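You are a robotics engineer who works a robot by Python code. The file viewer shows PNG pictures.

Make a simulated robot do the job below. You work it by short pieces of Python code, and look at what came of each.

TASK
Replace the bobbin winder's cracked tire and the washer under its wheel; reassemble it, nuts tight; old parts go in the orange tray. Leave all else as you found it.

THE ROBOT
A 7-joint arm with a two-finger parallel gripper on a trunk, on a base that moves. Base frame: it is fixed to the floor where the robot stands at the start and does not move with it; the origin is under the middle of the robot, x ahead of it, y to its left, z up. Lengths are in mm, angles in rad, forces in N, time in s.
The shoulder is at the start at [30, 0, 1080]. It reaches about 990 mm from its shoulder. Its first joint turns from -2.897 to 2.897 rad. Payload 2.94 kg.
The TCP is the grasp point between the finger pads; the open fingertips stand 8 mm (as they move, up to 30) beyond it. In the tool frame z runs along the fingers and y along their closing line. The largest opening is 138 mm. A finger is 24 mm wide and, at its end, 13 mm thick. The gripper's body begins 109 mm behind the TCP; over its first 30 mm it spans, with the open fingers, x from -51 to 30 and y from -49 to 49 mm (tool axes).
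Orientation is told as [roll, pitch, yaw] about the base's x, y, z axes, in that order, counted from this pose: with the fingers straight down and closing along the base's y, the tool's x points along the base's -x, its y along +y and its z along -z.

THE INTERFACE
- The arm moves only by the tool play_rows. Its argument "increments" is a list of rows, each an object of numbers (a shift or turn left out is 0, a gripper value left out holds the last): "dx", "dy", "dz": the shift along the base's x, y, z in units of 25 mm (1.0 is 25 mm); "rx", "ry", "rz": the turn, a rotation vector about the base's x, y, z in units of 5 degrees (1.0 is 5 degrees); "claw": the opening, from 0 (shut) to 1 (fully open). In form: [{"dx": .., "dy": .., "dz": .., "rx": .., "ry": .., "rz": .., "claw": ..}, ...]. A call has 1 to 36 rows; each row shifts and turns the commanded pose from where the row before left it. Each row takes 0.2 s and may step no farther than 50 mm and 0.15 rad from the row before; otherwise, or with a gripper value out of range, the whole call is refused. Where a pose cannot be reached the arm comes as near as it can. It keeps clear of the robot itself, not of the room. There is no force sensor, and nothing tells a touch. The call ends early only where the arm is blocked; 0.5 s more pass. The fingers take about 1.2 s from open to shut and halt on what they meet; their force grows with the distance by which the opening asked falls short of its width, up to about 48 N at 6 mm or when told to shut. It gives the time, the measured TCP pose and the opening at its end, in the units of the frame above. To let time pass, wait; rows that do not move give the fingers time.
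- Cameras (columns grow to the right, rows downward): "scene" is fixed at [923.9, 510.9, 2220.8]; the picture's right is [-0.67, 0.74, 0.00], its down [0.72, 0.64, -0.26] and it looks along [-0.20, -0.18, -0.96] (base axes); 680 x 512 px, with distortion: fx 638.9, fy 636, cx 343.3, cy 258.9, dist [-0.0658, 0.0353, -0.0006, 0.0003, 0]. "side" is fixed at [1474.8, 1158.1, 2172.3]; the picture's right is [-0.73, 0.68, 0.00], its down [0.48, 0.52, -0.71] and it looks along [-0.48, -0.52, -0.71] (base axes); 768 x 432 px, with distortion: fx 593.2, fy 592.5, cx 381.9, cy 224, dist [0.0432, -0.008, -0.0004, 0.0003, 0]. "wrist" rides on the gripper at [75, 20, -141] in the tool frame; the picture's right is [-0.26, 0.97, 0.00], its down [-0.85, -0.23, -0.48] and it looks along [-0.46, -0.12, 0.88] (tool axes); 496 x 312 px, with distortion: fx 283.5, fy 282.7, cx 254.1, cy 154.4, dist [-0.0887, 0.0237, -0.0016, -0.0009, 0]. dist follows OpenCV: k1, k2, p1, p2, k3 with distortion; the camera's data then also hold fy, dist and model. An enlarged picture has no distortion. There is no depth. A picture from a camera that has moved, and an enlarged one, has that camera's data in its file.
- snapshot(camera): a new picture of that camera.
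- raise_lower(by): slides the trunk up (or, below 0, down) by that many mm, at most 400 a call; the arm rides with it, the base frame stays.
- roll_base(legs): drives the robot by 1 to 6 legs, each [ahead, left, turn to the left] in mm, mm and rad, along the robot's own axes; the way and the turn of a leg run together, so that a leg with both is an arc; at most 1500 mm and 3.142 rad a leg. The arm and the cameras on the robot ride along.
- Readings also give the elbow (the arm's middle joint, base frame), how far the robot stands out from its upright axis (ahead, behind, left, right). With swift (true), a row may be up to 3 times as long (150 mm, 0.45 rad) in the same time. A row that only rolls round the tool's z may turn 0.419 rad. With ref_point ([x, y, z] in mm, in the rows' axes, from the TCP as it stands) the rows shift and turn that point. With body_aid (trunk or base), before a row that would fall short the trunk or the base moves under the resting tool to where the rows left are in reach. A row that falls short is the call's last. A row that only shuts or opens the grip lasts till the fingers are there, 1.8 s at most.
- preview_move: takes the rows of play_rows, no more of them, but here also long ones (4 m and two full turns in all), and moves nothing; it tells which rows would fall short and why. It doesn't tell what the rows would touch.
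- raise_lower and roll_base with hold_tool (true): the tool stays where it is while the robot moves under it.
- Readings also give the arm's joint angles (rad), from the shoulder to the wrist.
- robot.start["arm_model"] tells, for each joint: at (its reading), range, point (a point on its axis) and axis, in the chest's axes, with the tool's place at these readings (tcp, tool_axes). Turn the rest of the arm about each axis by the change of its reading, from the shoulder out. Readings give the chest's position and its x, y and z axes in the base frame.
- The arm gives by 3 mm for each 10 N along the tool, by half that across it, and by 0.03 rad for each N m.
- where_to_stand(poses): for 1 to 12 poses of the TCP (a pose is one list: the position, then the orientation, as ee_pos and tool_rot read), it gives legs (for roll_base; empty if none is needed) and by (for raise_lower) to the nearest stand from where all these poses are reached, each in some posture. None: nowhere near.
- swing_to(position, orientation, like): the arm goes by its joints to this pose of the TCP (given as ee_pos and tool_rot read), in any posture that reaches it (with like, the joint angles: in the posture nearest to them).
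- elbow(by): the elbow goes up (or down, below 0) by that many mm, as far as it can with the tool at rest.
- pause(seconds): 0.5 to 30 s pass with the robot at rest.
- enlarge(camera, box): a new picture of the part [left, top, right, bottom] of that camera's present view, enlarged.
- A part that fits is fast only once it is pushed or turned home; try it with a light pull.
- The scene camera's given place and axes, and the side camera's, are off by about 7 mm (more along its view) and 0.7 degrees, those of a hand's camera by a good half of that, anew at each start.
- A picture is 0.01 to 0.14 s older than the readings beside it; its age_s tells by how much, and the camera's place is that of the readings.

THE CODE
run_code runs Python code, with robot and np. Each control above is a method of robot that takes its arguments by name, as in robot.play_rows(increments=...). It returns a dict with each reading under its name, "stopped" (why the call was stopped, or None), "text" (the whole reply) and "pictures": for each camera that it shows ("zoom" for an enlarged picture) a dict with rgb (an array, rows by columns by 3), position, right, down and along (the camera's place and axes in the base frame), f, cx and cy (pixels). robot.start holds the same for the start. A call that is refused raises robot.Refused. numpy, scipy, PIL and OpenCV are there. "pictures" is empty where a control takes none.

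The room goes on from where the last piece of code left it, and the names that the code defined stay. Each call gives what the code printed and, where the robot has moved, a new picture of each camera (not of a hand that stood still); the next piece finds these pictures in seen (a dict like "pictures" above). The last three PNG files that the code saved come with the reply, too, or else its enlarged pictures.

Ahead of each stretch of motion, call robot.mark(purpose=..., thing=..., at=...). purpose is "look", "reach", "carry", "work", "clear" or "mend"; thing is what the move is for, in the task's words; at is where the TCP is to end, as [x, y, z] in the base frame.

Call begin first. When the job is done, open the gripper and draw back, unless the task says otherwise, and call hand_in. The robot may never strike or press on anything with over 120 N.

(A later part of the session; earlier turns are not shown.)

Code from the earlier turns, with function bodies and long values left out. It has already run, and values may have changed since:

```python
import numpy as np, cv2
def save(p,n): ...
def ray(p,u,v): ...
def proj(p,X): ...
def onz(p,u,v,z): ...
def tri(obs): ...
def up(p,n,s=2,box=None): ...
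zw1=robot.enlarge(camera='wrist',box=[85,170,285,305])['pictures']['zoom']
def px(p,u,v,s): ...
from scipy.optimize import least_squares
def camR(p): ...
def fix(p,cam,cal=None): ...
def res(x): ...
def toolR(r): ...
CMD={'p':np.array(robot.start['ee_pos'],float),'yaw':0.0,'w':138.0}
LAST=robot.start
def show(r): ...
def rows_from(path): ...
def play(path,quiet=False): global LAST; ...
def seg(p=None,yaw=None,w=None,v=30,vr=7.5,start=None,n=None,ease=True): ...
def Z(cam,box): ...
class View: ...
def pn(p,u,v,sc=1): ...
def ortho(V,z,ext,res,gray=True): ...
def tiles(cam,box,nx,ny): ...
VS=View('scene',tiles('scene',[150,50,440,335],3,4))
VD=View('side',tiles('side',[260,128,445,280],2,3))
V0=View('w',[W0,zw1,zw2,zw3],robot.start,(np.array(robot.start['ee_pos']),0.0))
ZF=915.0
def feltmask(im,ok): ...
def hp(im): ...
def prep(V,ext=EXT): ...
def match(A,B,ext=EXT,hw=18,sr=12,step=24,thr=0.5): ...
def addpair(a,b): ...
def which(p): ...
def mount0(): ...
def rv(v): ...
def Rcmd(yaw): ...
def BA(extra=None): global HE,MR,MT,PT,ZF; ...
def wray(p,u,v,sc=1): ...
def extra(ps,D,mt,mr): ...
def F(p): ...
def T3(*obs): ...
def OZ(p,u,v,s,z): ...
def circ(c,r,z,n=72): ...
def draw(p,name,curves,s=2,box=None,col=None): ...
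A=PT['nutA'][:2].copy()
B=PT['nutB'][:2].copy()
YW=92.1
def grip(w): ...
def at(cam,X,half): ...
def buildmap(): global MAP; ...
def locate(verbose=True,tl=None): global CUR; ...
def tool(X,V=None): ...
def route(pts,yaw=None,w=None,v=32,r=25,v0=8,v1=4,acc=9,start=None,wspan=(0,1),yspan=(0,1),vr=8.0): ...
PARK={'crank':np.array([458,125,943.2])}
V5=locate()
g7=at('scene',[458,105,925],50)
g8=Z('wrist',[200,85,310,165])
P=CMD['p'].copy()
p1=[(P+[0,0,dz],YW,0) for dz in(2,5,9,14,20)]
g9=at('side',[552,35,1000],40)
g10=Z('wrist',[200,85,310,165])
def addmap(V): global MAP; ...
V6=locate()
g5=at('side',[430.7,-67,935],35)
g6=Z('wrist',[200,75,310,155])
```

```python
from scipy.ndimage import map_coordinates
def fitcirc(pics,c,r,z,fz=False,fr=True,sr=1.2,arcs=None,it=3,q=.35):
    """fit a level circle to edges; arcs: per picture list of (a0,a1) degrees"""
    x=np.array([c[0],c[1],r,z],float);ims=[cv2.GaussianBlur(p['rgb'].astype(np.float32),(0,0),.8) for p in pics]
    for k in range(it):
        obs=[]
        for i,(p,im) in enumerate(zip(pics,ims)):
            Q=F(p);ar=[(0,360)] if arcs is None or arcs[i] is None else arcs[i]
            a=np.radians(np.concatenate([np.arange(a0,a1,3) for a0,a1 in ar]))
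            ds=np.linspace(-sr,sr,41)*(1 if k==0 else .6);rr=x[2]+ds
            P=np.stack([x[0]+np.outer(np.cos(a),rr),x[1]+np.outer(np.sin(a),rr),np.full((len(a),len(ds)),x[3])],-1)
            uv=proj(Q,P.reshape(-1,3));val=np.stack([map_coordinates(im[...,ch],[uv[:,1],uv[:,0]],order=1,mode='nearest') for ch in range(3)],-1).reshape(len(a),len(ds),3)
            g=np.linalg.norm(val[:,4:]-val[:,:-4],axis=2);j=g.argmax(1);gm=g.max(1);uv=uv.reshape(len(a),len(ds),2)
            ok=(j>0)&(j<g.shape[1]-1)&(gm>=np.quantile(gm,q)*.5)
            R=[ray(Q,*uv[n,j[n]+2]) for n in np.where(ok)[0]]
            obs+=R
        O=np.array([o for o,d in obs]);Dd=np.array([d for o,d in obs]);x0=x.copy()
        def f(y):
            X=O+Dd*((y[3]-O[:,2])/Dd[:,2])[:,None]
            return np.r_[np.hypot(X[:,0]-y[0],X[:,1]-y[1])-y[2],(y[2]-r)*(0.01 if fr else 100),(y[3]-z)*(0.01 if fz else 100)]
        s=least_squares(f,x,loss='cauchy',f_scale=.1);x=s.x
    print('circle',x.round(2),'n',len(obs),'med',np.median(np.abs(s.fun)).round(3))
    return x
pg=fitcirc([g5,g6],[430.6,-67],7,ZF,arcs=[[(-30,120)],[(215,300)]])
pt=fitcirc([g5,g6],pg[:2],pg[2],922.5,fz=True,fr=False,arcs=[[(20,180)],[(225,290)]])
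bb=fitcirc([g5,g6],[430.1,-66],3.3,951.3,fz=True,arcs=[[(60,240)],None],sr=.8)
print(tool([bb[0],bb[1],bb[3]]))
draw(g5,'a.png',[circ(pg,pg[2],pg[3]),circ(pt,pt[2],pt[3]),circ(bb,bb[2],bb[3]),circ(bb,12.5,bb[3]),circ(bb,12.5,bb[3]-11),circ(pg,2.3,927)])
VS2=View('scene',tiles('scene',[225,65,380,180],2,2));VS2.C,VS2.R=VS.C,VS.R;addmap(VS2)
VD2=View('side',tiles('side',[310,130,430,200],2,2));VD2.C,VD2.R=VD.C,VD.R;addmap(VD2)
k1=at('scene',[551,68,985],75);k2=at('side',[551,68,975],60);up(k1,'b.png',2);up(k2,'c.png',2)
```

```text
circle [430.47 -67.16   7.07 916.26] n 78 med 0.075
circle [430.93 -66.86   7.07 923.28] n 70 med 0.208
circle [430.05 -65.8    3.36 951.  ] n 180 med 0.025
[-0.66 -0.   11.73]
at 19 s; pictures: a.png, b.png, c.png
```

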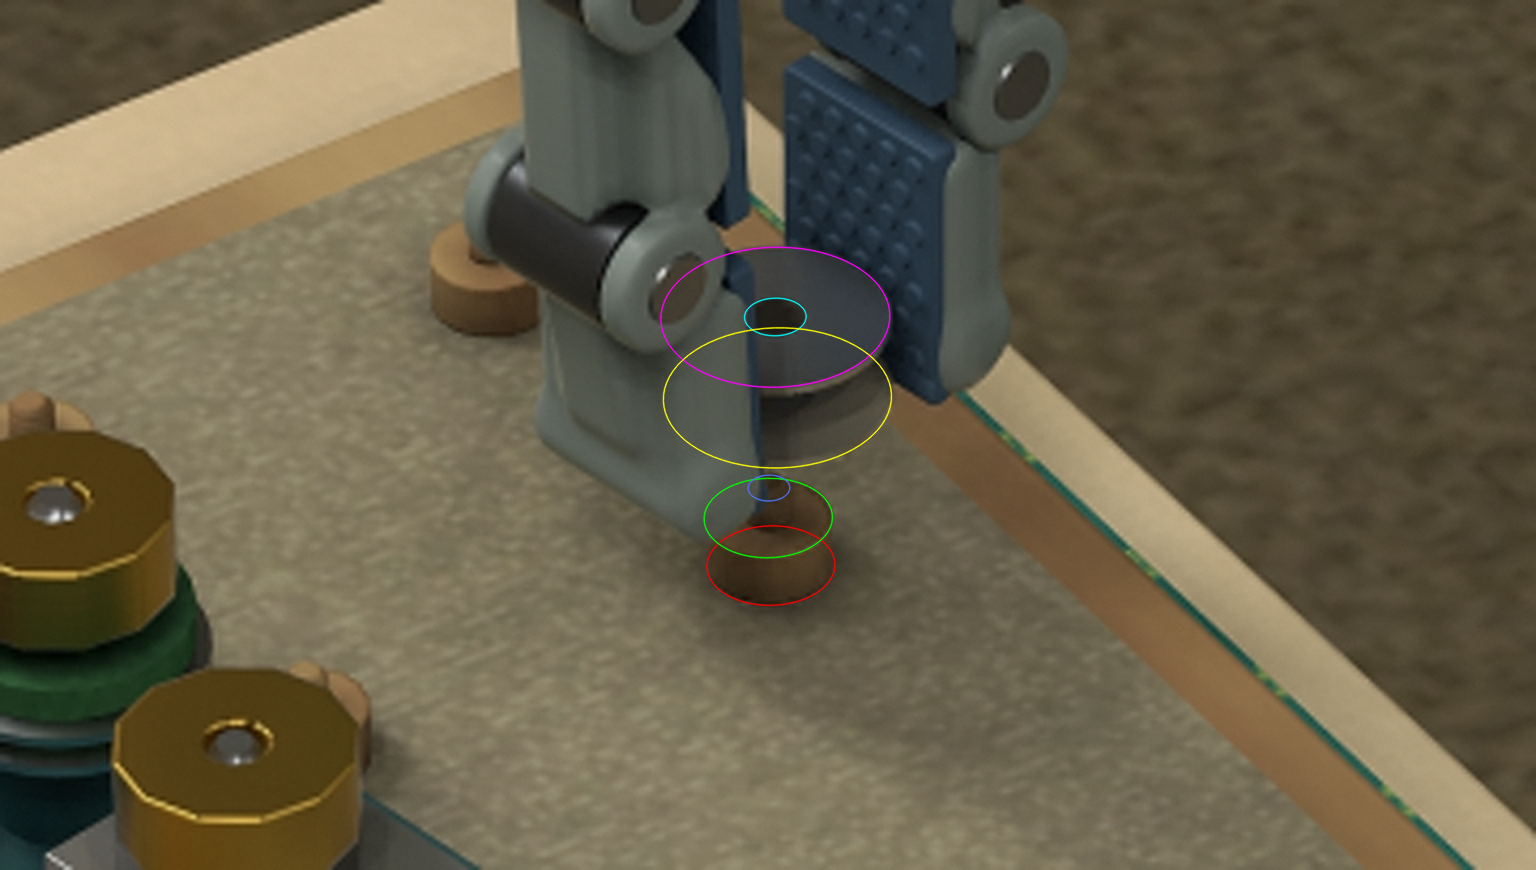

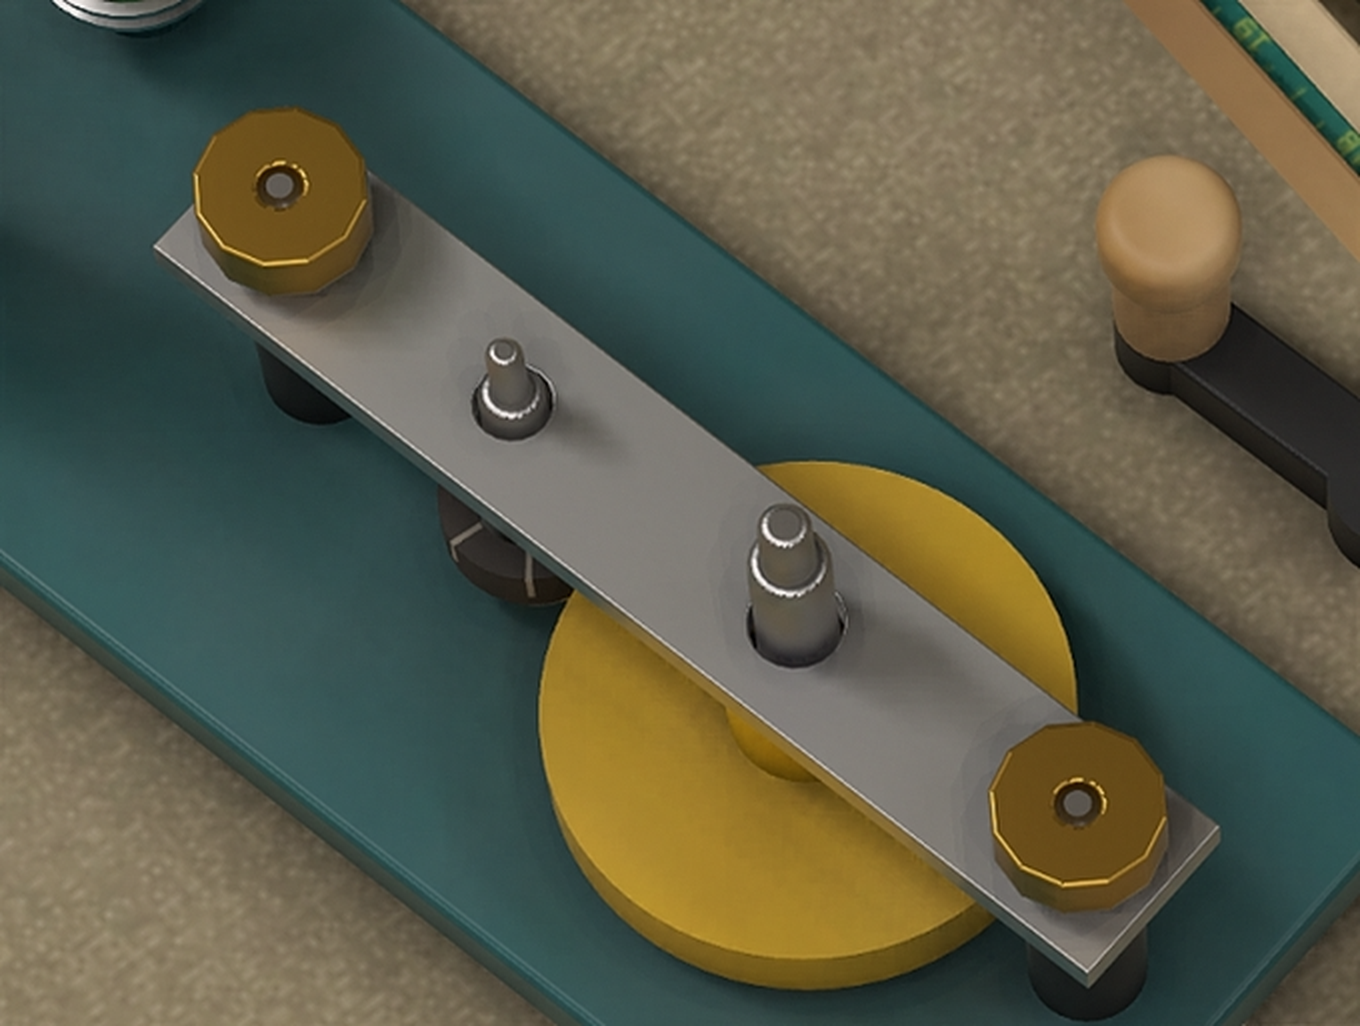

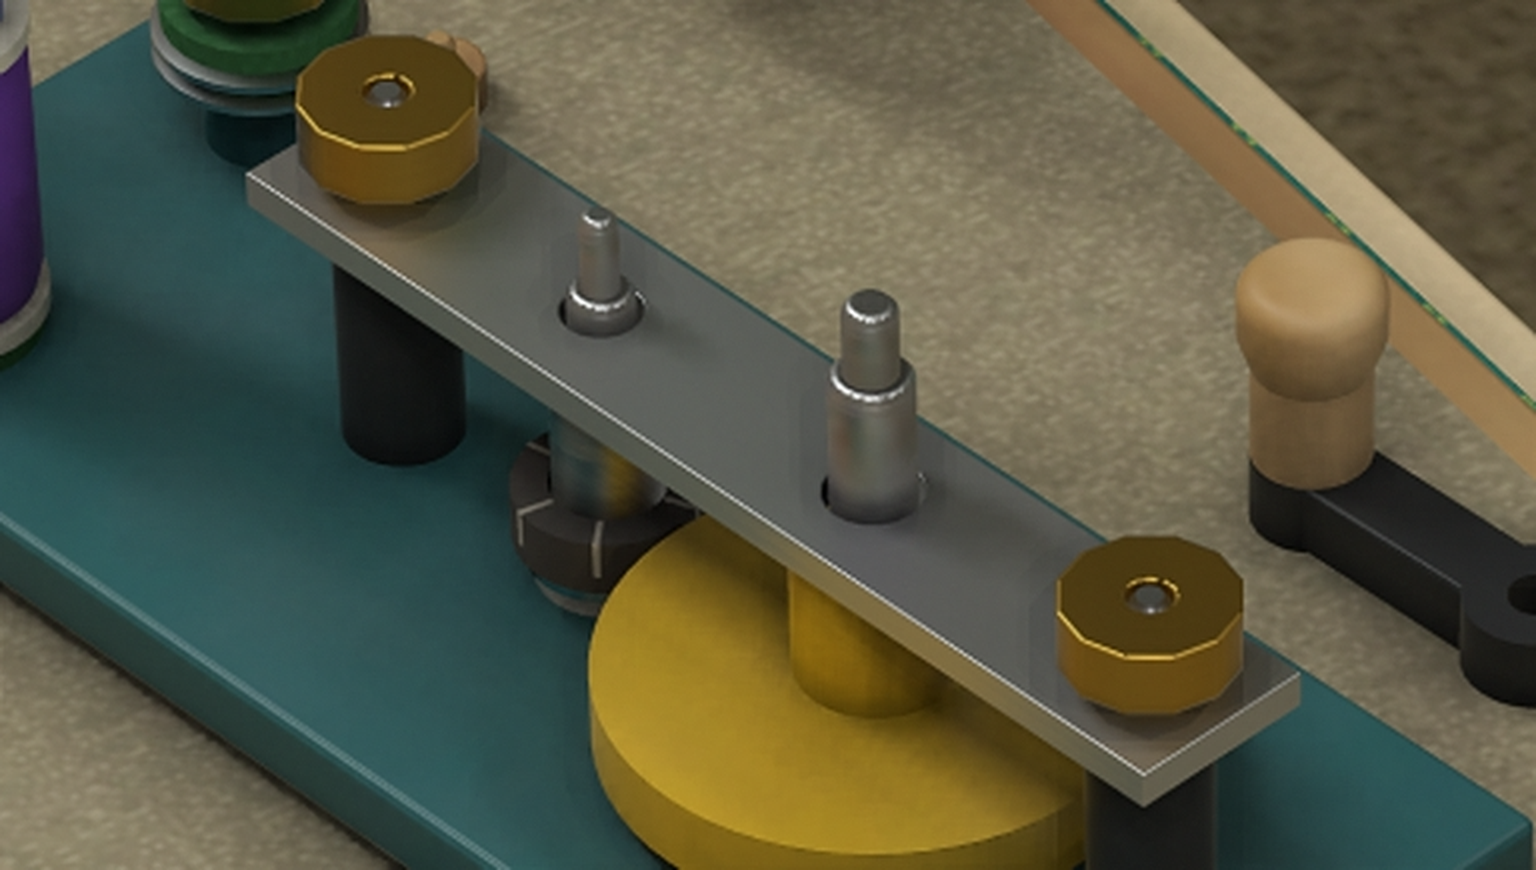

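```python
def fitnut(pics,c,z,arcs=None):
    """top outline of a 12-sided nut: returns centre, apothem, angle of a flat's normal (deg, mod 30)"""
    obs=[]
    for i,p in enumerate(pics):
        Q=F(p);im=cv2.GaussianBlur(p['rgb'].astype(np.float32),(0,0),.7)
        az=np.degrees(np.arctan2(Q['position'][1]-c[1],Q['position'][0]-c[0]))
        ar=[(az+95,az+265)] if arcs is None or arcs[i] is None else arcs[i]
        a=np.radians(np.concatenate([np.arange(a0,a1,1.5) for a0,a1 in ar]));rr=np.linspace(11,14,61)
        P=np.stack([c[0]+np.outer(np.cos(a),rr),c[1]+np.outer(np.sin(a),rr),np.full((len(a),len(rr)),z)],-1)
        uv=proj(Q,P.reshape(-1,3));val=np.stack([map_coordinates(im[...,ch],[uv[:,1],uv[:,0]],order=1) for ch in range(3)],-1).reshape(len(a),len(rr),3)
        y=val[...,0]-val[...,2];g=y[:,:-6]-y[:,6:];j=g.argmax(1)+3
        obs+=[P[n,j[n],:2] for n in range(len(a))]
    O=np.array(obs);best=None
    for th in(0,7.5,15,22.5):
        def f(x):
            d=O-x[:2];a=(np.degrees(np.arctan2(d[:,1],d[:,0]))-x[3]+15)%30-15
            return np.r_[np.hypot(*d.T)*np.cos(np.radians(a))-x[2],(x[2]-12.25)*1]
        s=least_squares(f,[c[0],c[1],12.25,th],loss='cauchy',f_scale=.06)
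        if best is None or s.cost<best.cost:best=s
    x=best.x;x[3]%=30;print('nut',x.round(2),'med',np.median(np.abs(best.fun)).round(3));return x
def poly(x,z):
    a=np.radians(x[3]+15+30*np.arange(13));r=x[2]/np.cos(np.radians(15));return np.c_[x[0]+r*np.cos(a),x[1]+r*np.sin(a),np.full(13,z)]
nA=fitnut([k1,k2,zw1],A,992.8);nB=fitnut([k1,k2,zw1],B,992.8)
print('studs',T3((k1,1077,803,2),(k2,1150,597,2)),T3((k1,279,186,2),(k2,388,93,2)),'shaft',T3((k1,784,522,2),(k2,871,303,2)),'spindle',T3((k1,505,349,2),(k2,596,214,2)))
draw(k1,'a.png',[poly(nA,992.8),poly(nB,992.8)])
PARK['bobbin']=np.array([431.25,-68.3,944.4])
robot.mark(purpose='carry',thing='bobbin',at=list(PARK['bobbin']))
play([(np.array([431.25,-68.3,z]),YW,0) for z in(957,952,948,945.5,944.4)])
g6=Z('wrist',[200,85,310,165]);up(g6,'b.png',2)
g5=at('side',[430.7,-67,935],35);up(g5,'c.png',1)
```

```text
nut [548.29 143.48  12.37  16.98] med 0.105
nut [553.92  -7.97  12.31  18.  ] med 0.138
studs (array([548.24, 143.46, 992.58]), array([0.12, 0.12])) (array([553.74,  -8.01, 992.19]), array([0.25, 0.25])) shaft (array([ 549.77,   89.47, 1011.35]), array([0.14, 0.14])) spindle (array([552.07,  35.23, 995.53]), array([0.19, 0.19]))
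t 20.2 pos [431.1, -69.1, 946.0] rot [0.001, -0.002, 1.61] w 25.2 q [0.03, 0.25, -0.159, 2.04, 0.054, 0.855, -1.827] chest [0.2, -0.3, 1079.6] stop None | cmd [431.25 -68.3  944.4 ] 92.1 0
at 20 s; pictures: scene, wrist, side, a.png, b.png, c.png
```

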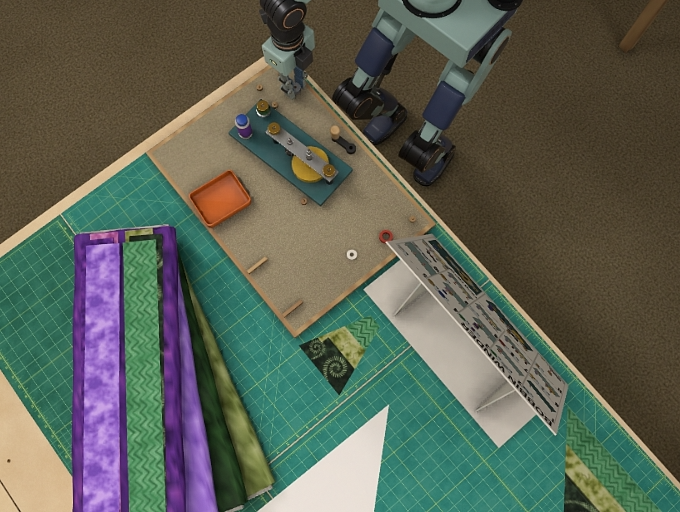

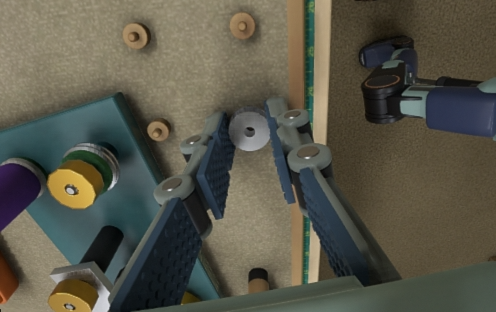

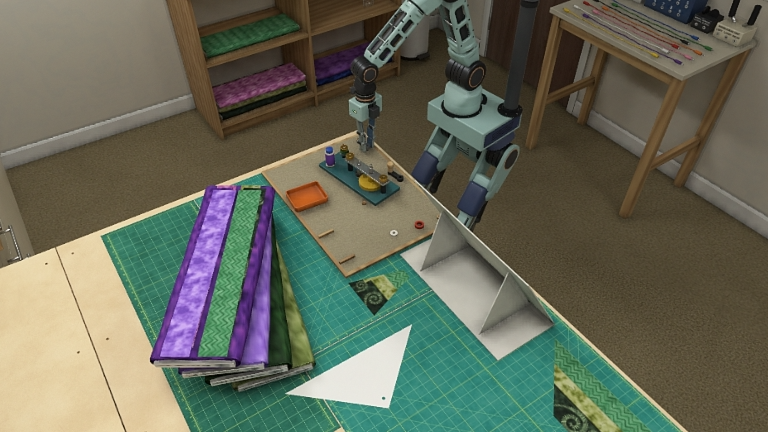

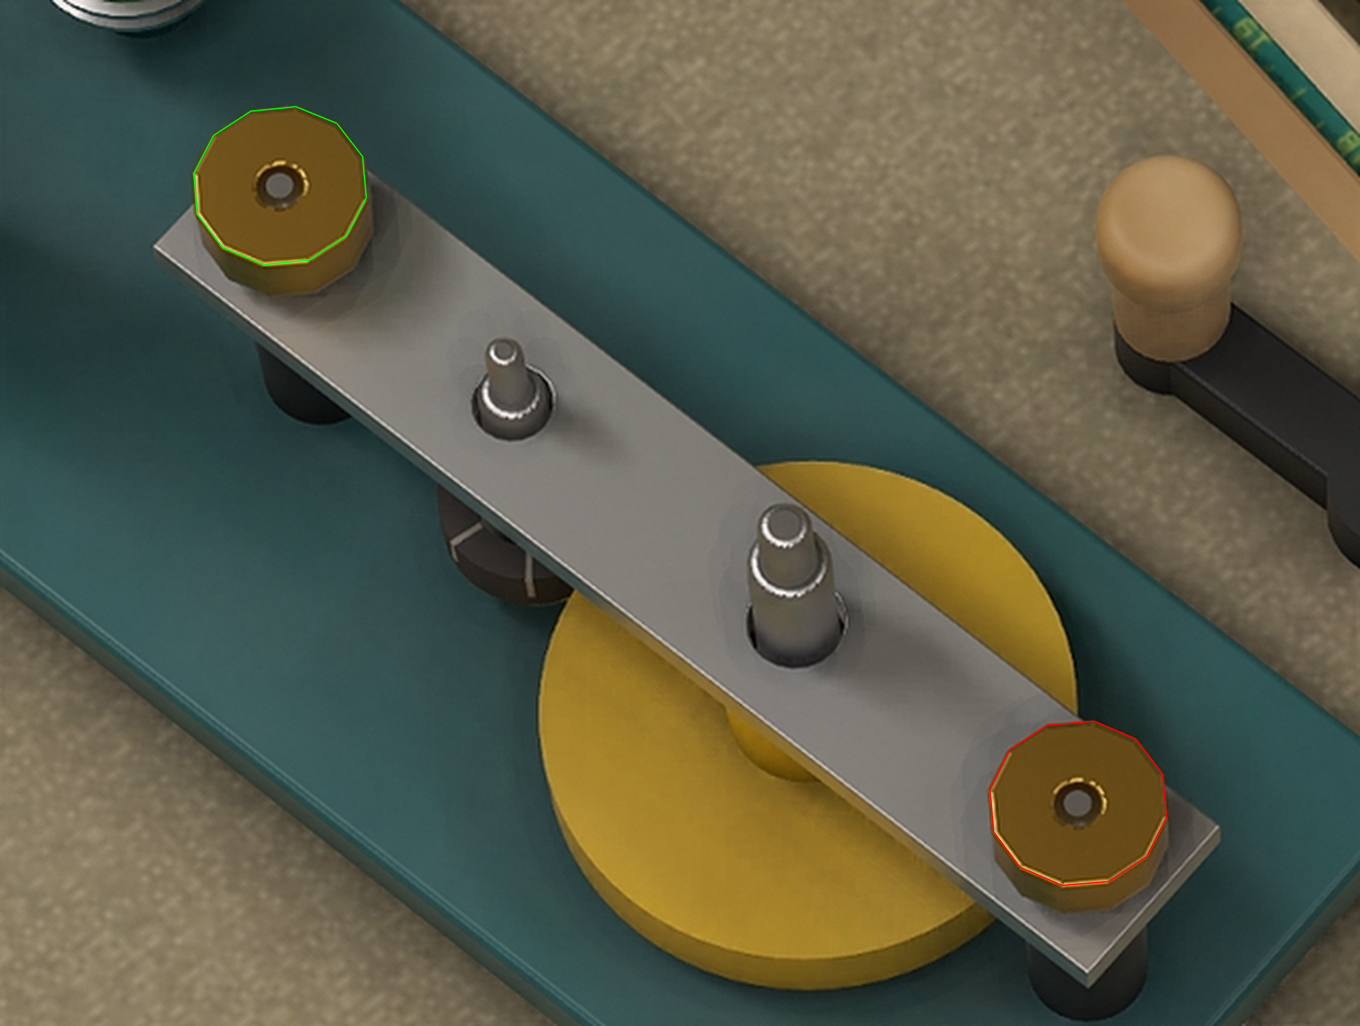

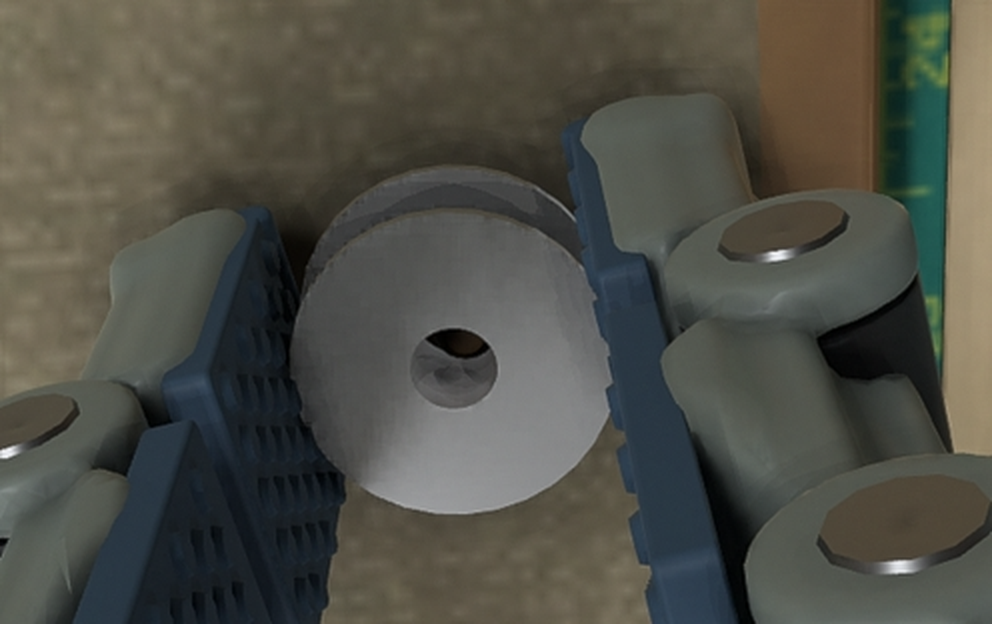

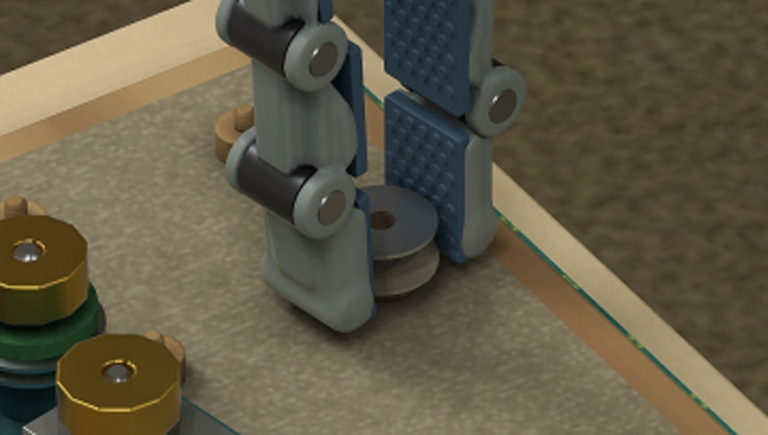

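```python
robot.mark(purpose='clear',thing='bobbin',at=[431.25,-68.3,975])
grip(36)
A=np.array([548.3,143.5]);B=np.array([553.85,-8.0]);SP=np.array([552.2,35.3])
P=CMD['p'].copy()
p0=[(P+[0,0,dz],YW,36) for dz in(6,18)]
p1=route([[431.25,-68.3,1045],[B[0]+.3,B[1]+.2,1045],[B[0]+.3,B[1]+.2,1024]],yaw=-162.9,w=36,r=[60,18],start=p0[-1],vr=8.4,v0=15,v1=8)
p2=[(np.array([B[0]+.3,B[1]+.2,z]),-162.9,36) for z in(1016,1010,1007)]
path=p0+p1+p2;print(len(path))
print(robot.preview_move(increments=rows_from(path))['text'])
robot.mark(purpose='reach',thing='bridge nut',at=[B[0],B[1],1007])
play(path);print(LAST['text'])
V7=locate()
g5=at('side',[B[0],B[1],995],35);up(g5,'a.png',1)
g6=Z('wrist',[200,85,310,165]);g6['V']=V7;up(g6,'b.png',2)
```

```text
t 20.7 pos [431.0, -69.1, 945.9] rot [-0.001, -0.002, 1.61] w 35.6 q [0.03, 0.248, -0.159, 2.042, 0.054, 0.855, -1.827] chest [0.2, -0.3, 1079.5] stop None | cmd [431.25 -68.3  944.4 ] 92.1 36
36
every row is in reach
t 28.2 pos [555.6, -7.8, 1007.1] rot [-0.001, -0.004, -2.845] w 35.9 q [-0.529, 0.579, -0.796, 1.518, 0.428, 1.229, 2.513] chest [0.2, -0.3, 1079.2] stop None | cmd [ 554.15   -7.8  1007.  ] -162.9 36
time: 28.2
ee_pos: [555.6, -7.8, 1007.1]
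tool_rot: [-0.001, -0.004, -2.845]
gripper_width: 35.9
joint angles: [-0.529, 0.579, -0.796, 1.518, 0.428, 1.229, 2.513]
elbow: [231.0, 88.8, 1368.8]
joints allow a turn about the tool's z of: [0.873, -6.283]
trunk travel left (down, up): [-300.0, 154.0]
robot x, y, heading: [-1.6, 3.0, -0.001]
stands out: [653.0, 283.0, 283.0, 283.0]
chest position: [0.2, -0.3, 1079.2]
chest axes: [[1.0, 0.0, -0.0001], [0.0, 1.0, 0.0], [0.0001, 0.0, 1.0]]
located n 203 res 0.29 tcp [ 554.03   -7.8  1006.98] read [ 555.6   -7.8 1007.1] cmd [ 554.15   -7.8  1007.  ] tilt [-3.2 -4.5] yaw -162.96 tip [553.9   -7.76 981.98]
at 28 s; pictures: scene, wrist, side, a.png, b.png
```

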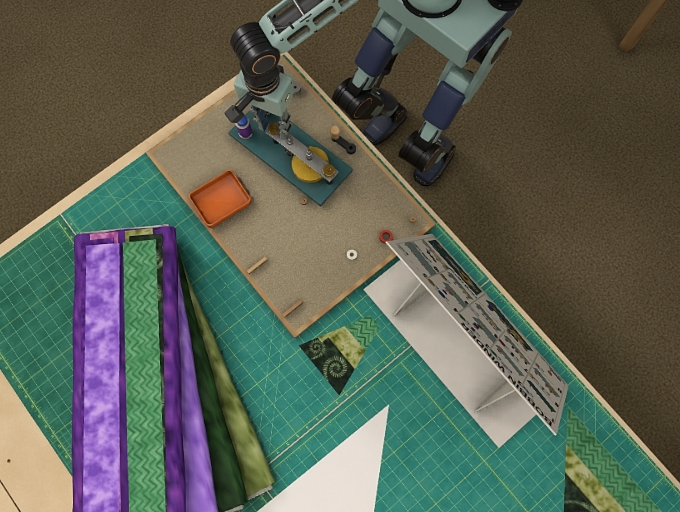

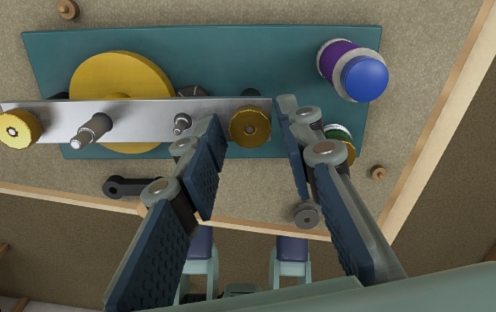

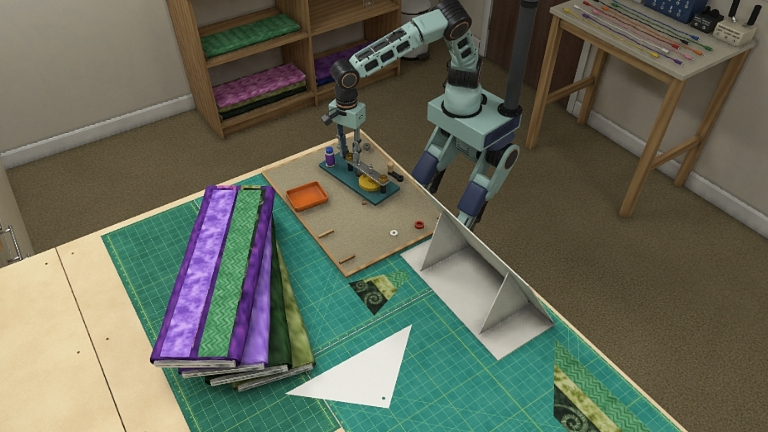

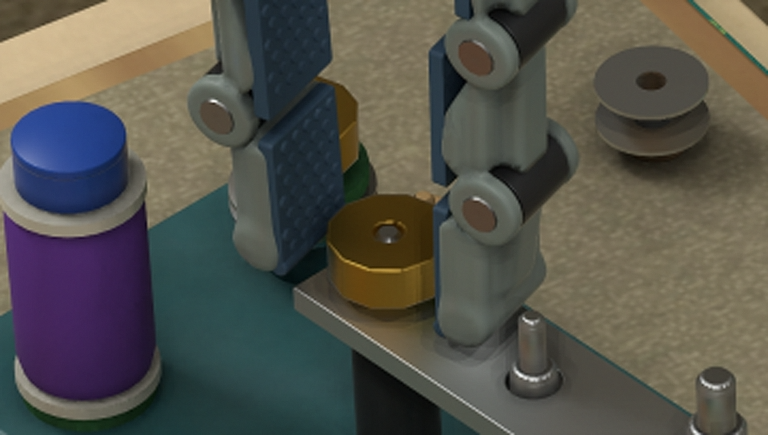

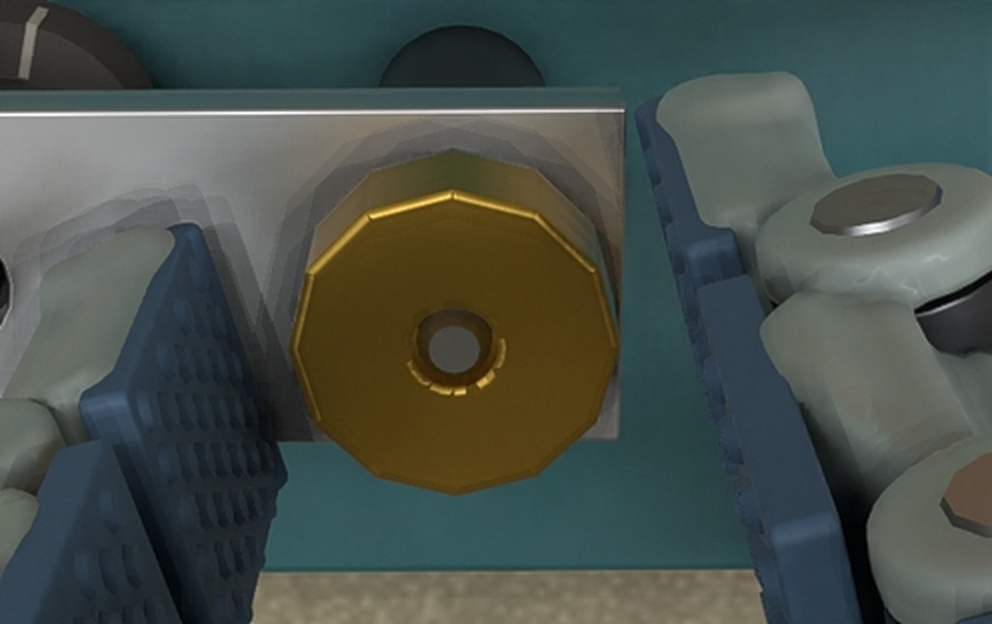

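```python
print(T3((g6,455,348,2),(g5,388,233,1)));print(tool(T3((g6,455,348,2),(g5,388,233,1))[0]))
robot.mark(purpose='work',thing='bridge nut',at=[B[0],B[1],1007])
grip(0)
P=CMD['p'].copy();y0=CMD['yaw']
play([(P,y0+d,0) for d in(5,13,25,42,60)])
V8=locate()
g5=at('side',[B[0],B[1],995],35);up(g5,'a.png',1)
g6=Z('wrist',[200,85,310,165]);g6['V']=V8;up(g6,'b.png',2)
k3=at('scene',[551,68,985],75);up(k3,'c.png',1)
```

```text
(array([553.68,  -8.07, 992.11]), array([0.01, 0.01]))
[-0.35  0.2  14.87]
t 29.0 pos [555.6, -7.9, 1007.1] rot [-0.001, -0.003, -2.843] w 25.1 q [-0.529, 0.579, -0.796, 1.518, 0.428, 1.229, 2.512] chest [0.2, -0.3, 1079.2] stop None | cmd [ 554.15   -7.8  1007.  ] -162.9 0
t 30.5 pos [555.4, -7.8, 1007.1] rot [0.002, -0.001, -1.801] w 24.1 q [-0.386, 0.511, -0.565, 1.527, 0.288, 1.183, 1.571] chest [0.2, -0.3, 1079.2] stop None | cmd [ 554.15   -7.8  1007.  ] -102.9 0
located n 372 res 0.23 tcp [ 553.84   -7.91 1007.06] read [ 555.4   -7.8 1007.1] cmd [ 554.15   -7.8  1007.  ] tilt [1.6 0.4] yaw -103.15 tip [553.88  -7.91 982.06]
at 30 s; pictures: scene, wrist, side, a.png, b.png, c.png
```

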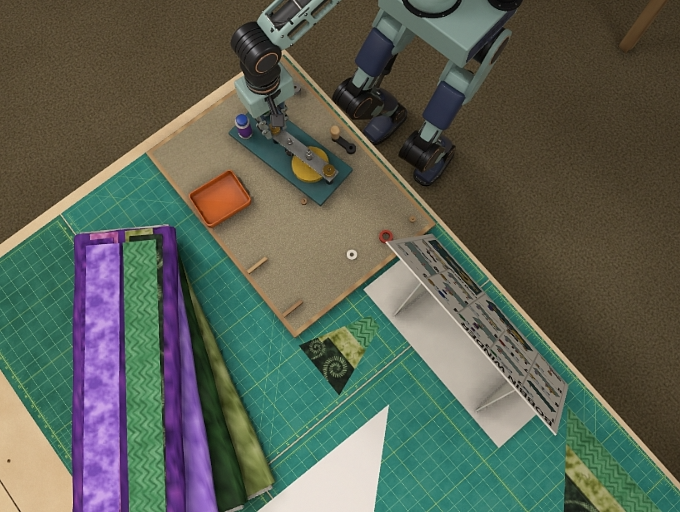

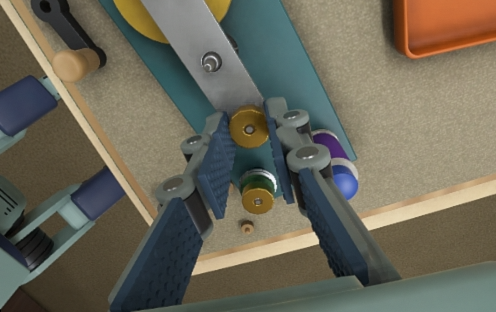

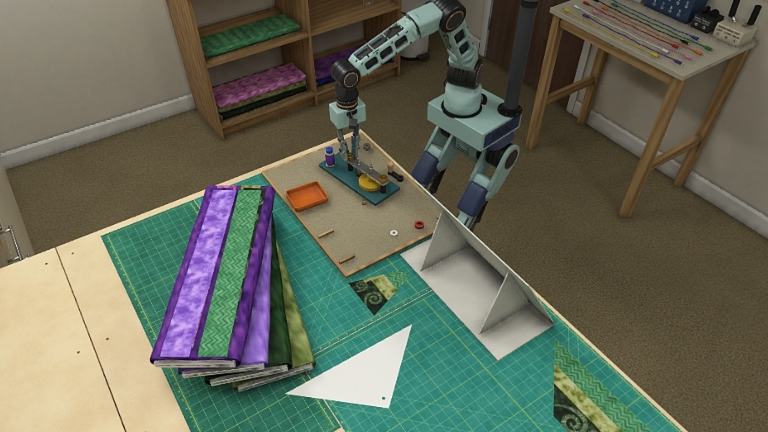

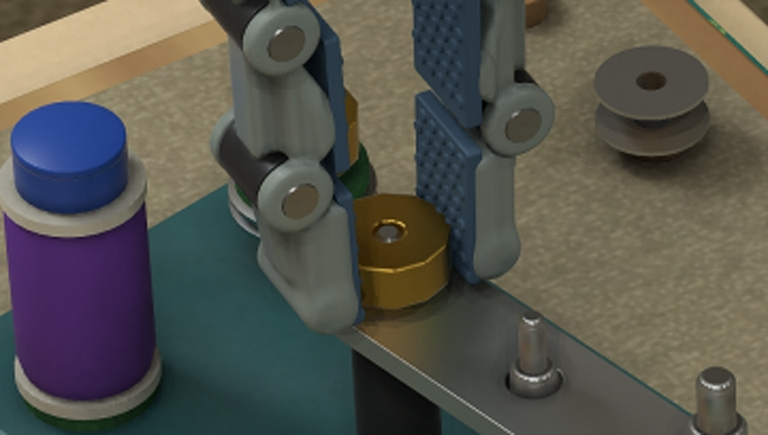

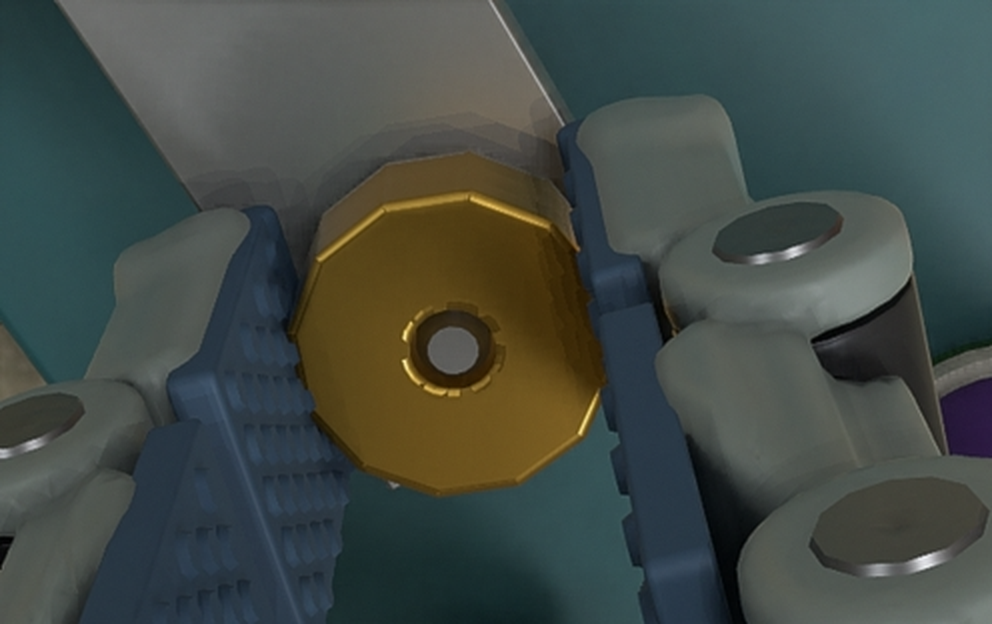

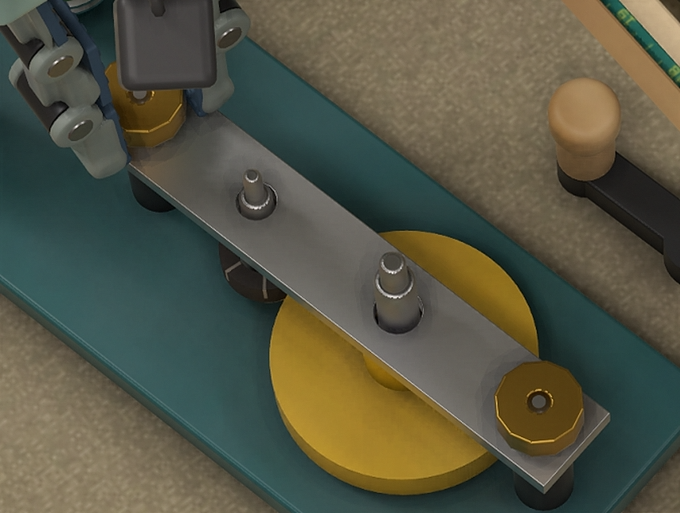

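```python
def roll(yaw,step=22.5,w=None,soft=True):
    P=CMD['p'].copy();y0=CMD['yaw'];w=CMD['w'] if w is None else w;d=yaw-y0
    n=int(np.ceil(abs(d)/step))+(1 if soft and abs(d)>30 else 0)
    wt=np.ones(n)
    if soft and n>2: wt[0]=wt[-1]=.5
    s=np.cumsum(wt)/wt.sum()
    return [(P,y0+d*k,w) for k in s]
path=roll(167.1)
print(robot.preview_move(increments=rows_from(path))['text'])
play(path);print(LAST['text'])
V9=locate()
g5=at('side',[B[0],B[1],995],35);up(g5,'a.png',2)
g6=Z('wrist',[200,85,310,165]);g6['V']=V9;up(g6,'b.png',2)
```

```text
every row is in reach
t 33.5 pos [555.2, -7.5, 1007.6] rot [0.002, -0.001, 2.916] w 24.1 q [0.271, 0.48, 0.356, 1.522, -0.176, 1.173, -2.798] chest [0.2, -0.3, 1079.3] stop None | cmd [ 554.15   -7.8  1007.  ] 167.1 0
time: 33.5
ee_pos: [555.2, -7.5, 1007.6]
tool_rot: [0.002, -0.001, 2.916]
gripper_width: 24.1
joint angles: [0.271, 0.48, 0.356, 1.522, -0.176, 1.173, -2.798]
elbow: [221.2, -42.0, 1385.9]
joints allow a turn about the tool's z of: [6.283, -0.873]
trunk travel left (down, up): [-300.0, 154.0]
robot x, y, heading: [-1.6, 3.0, -0.001]
stands out: [645.0, 283.0, 283.0, 283.0]
chest position: [0.2, -0.3, 1079.3]
chest axes: [[1.0, 0.0, 0.0], [0.0, 1.0, 0.0], [0.0, 0.0, 1.0]]
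located n 508 res 0.31 tcp [ 554.03   -7.93 1007.82] read [ 555.2   -7.5 1007.6] cmd [ 554.15   -7.8  1007.  ] tilt [ 0.8 -0.7] yaw 166.84 tip [554.01  -7.94 982.82]
at 34 s; pictures: scene, wrist, side, a.png, b.png
```

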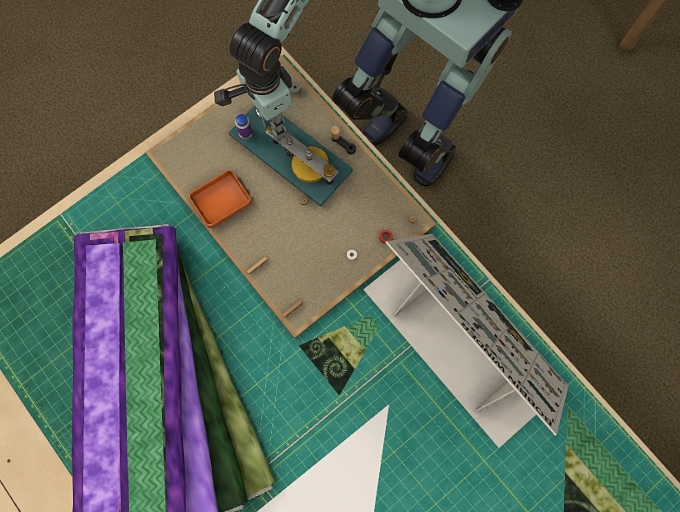

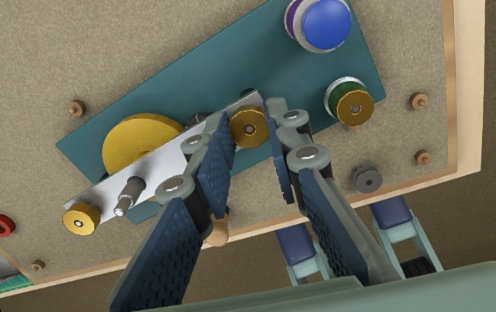

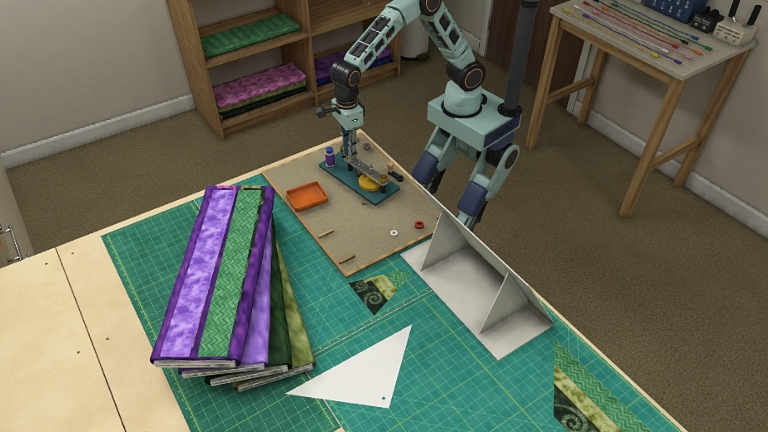

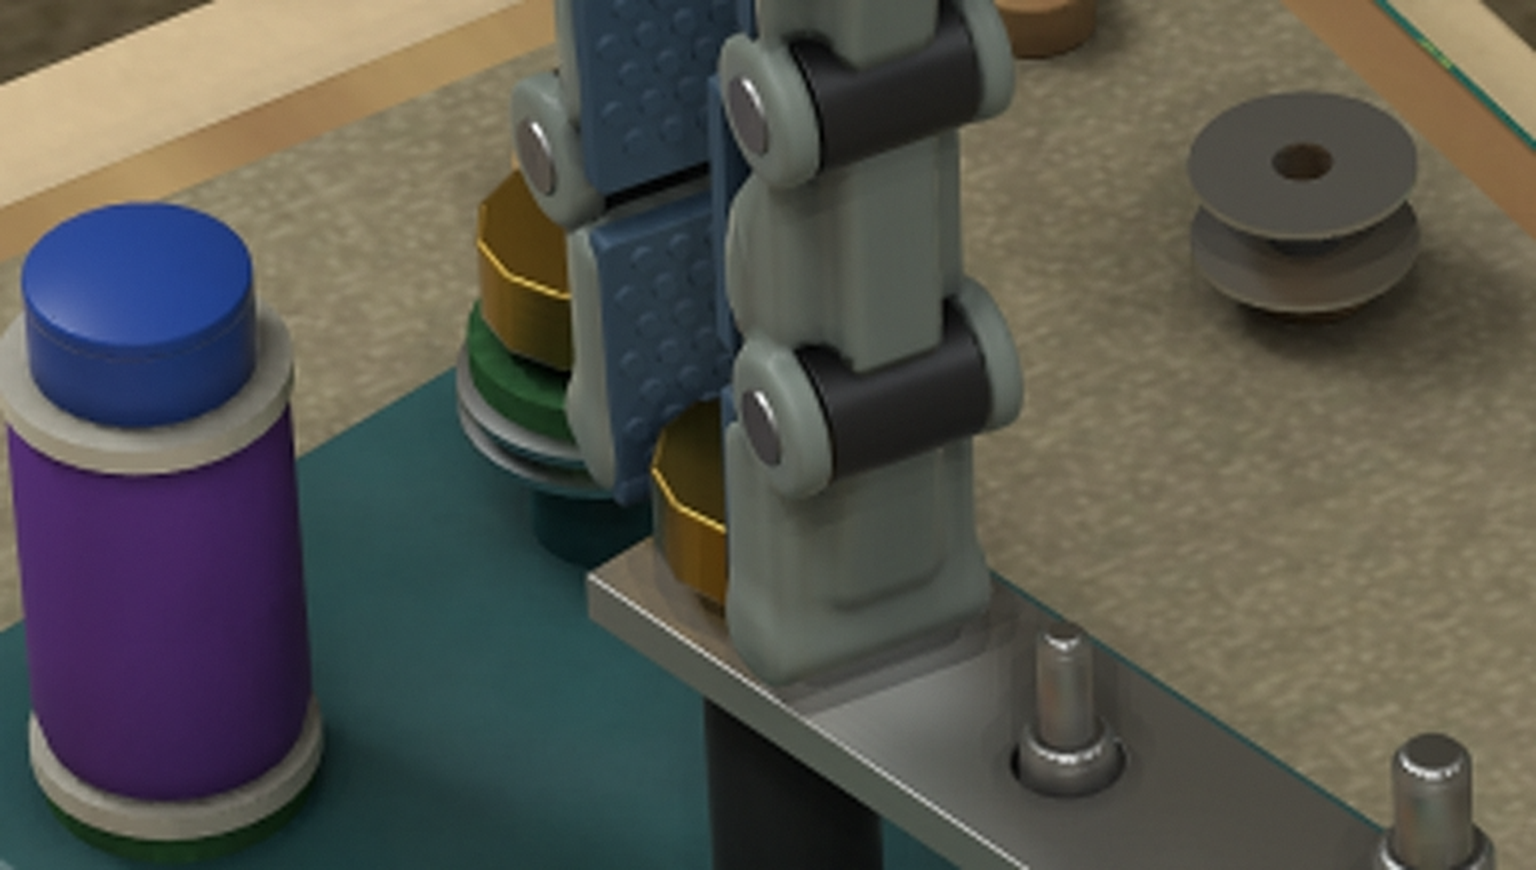

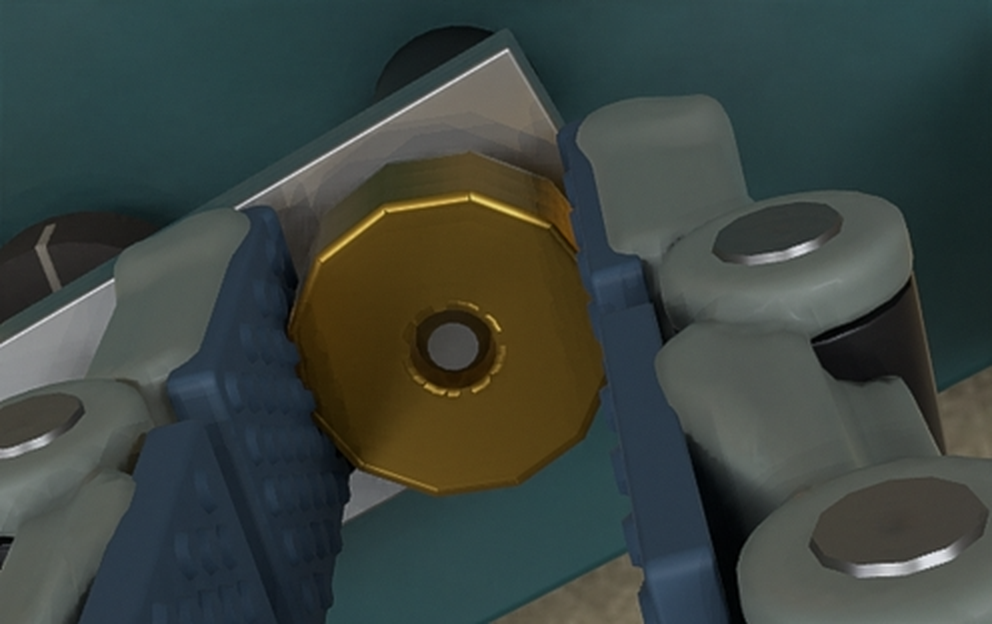

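```python
def quick():
    return locate(tl=tiles('wrist',[0,0,496,270],2,2))
def unscrew(z,lo,hi,pull=2.5,pre=[]):
    P=CMD['p'].copy();P[2]=z;y=CMD['yaw']
    play(pre+[(CMD['p'].copy(),y if not pre else pre[-1][1],34)],quiet=True)
    y=CMD['yaw']
    play([(P,y-8,34)],quiet=True) if False else None
    a=[(P,y-8,34)];st=(P,y-8,34)
    n=int(np.ceil((y-8-lo)/23.0))+1;wt=np.ones(n);wt[-1]=.45;s=np.cumsum(wt)/wt.sum()
    a+=[(P,y-8+(lo-y+8)*k,34) for k in s]+[(P,lo,0)]
    play(a,quiet=True);w0=LAST['gripper_width']
    Q=P+[0,0,pull];b=[(Q,lo+8,0)]
    n=int(np.ceil((hi-lo-8)/23.0))+1;wt=np.ones(n);wt[-1]=.45;s=np.cumsum(wt)/wt.sum()
    b+=[(Q,lo+8+(hi-lo-8)*k,0) for k in s]
    play(b);print('grip',w0)
    return quick()
V=unscrew(1008,-182.9,177.1,pre=[(CMD['p'].copy(),177.1,0)])
g6=Z('wrist',[200,85,310,165]);g6['V']=V;up(g6,'b.png',1)
```

```text
t 42.9 pos [554.2, -6.7, 1010.0] rot [-0.001, 0.001, 3.09] w 24.1 q [0.3, 0.48, 0.394, 1.522, -0.192, 1.176, -2.96] chest [0.6, -0.3, 1078.9] stop None | cmd [ 554.15   -7.8  1010.5 ] 177.1 0
grip 24.1
located n 425 res 0.36 tcp [ 554.12   -7.99 1009.24] read [ 554.2   -6.7 1010. ] cmd [ 554.15   -7.8  1010.5 ] tilt [-1.8  1.7] yaw 176.94 tip [554.16  -7.95 984.24]
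at 43 s; pictures: scene, wrist, side, b.png
```

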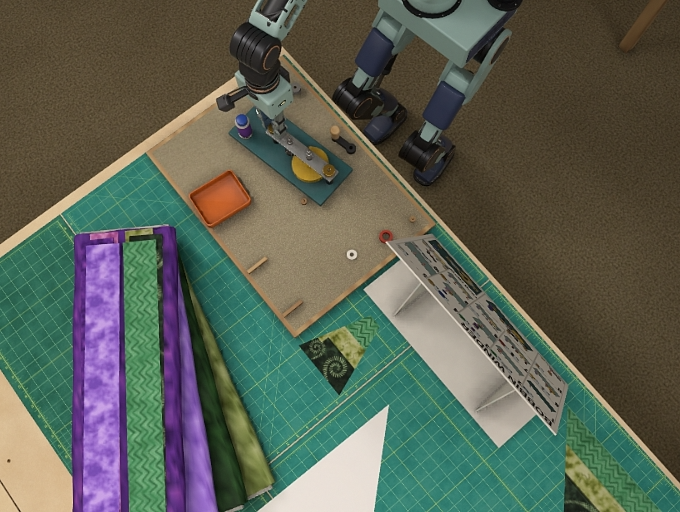

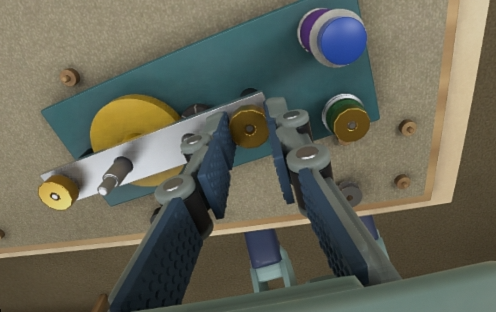

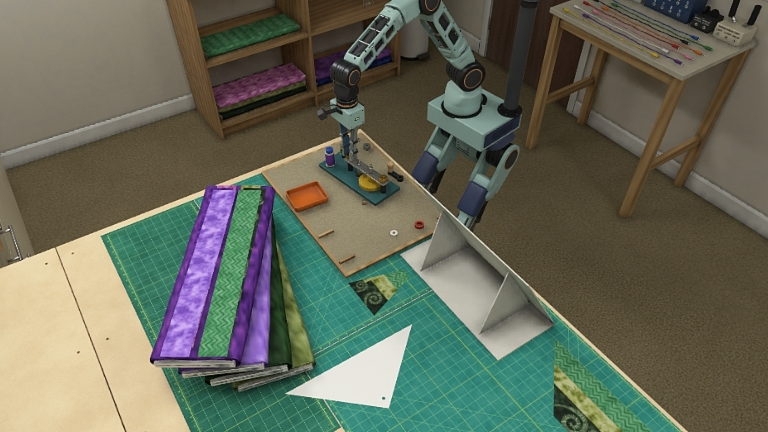

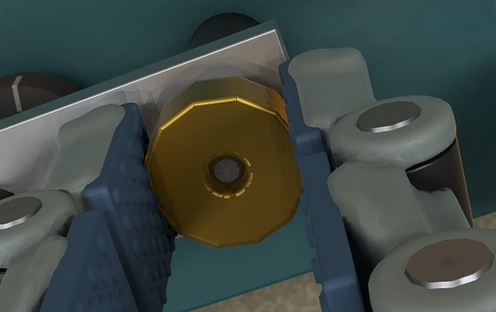

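```python
z=1009.0
for i in range(3):
    V=unscrew(z,-182.9,177.1)
    lag=CMD['p'][2]-V.t[2];print('turn',i+3,'lag',lag.round(2))
    if lag<0.6:break
    z+=1
g6=Z('wrist',[200,85,310,165]);g6['V']=V;up(g6,'b.png',1)
g5=at('side',[B[0],B[1],995],35);up(g5,'a.png',1)
```

```text
t 52.2 pos [554.0, -8.5, 1010.1] rot [0.001, -0.004, 3.089] w 23.9 q [0.298, 0.48, 0.393, 1.518, -0.192, 1.183, -2.962] chest [0.6, -0.3, 1079.3] stop None | cmd [ 554.15   -7.8  1011.5 ] 177.1 0
grip 23.9
located n 416 res 0.38 tcp [ 553.23   -7.92 1010.39] read [ 554.    -8.5 1010.1] cmd [ 554.15   -7.8  1011.5 ] tilt [-0.4 -3.7] yaw 176.93 tip [553.14  -7.9  985.39]
turn 3 lag 1.11
t 61.5 pos [553.9, -9.0, 1011.6] rot [-0.001, 0.002, 3.091] w 24.0 q [0.297, 0.478, 0.389, 1.518, -0.19, 1.182, -2.965] chest [-0.4, 0.3, 1078.5] stop None | cmd [ 554.15   -7.8  1012.5 ] 177.1 0
grip 24.0
located n 423 res 0.37 tcp [ 553.74   -7.96 1011.49] read [ 553.9   -9.  1011.6] cmd [ 554.15   -7.8  1012.5 ] tilt [-1.2  0.3] yaw 176.94 tip [553.75  -7.93 986.49]
turn 4 lag 1.01
t 70.8 pos [554.5, -7.0, 1013.6] rot [0.0, 0.0, 3.091] w 24.0 q [0.293, 0.476, 0.387, 1.513, -0.188, 1.189, -2.965] chest [-0.2, 0.3, 1078.9] stop None | cmd [ 554.15   -7.8  1013.5 ] 177.1 0
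grip 24.0
located n 428 res 0.37 tcp [ 553.88   -7.9  1013.73] read [ 554.5   -7.  1013.6] cmd [ 554.15   -7.8  1013.5 ] tilt [ 0.2 -1.2] yaw 177.17 tip [553.85  -7.9  988.73]
turn 5 lag -0.23
at 71 s; pictures: scene, wrist, side, b.png, a.png
```

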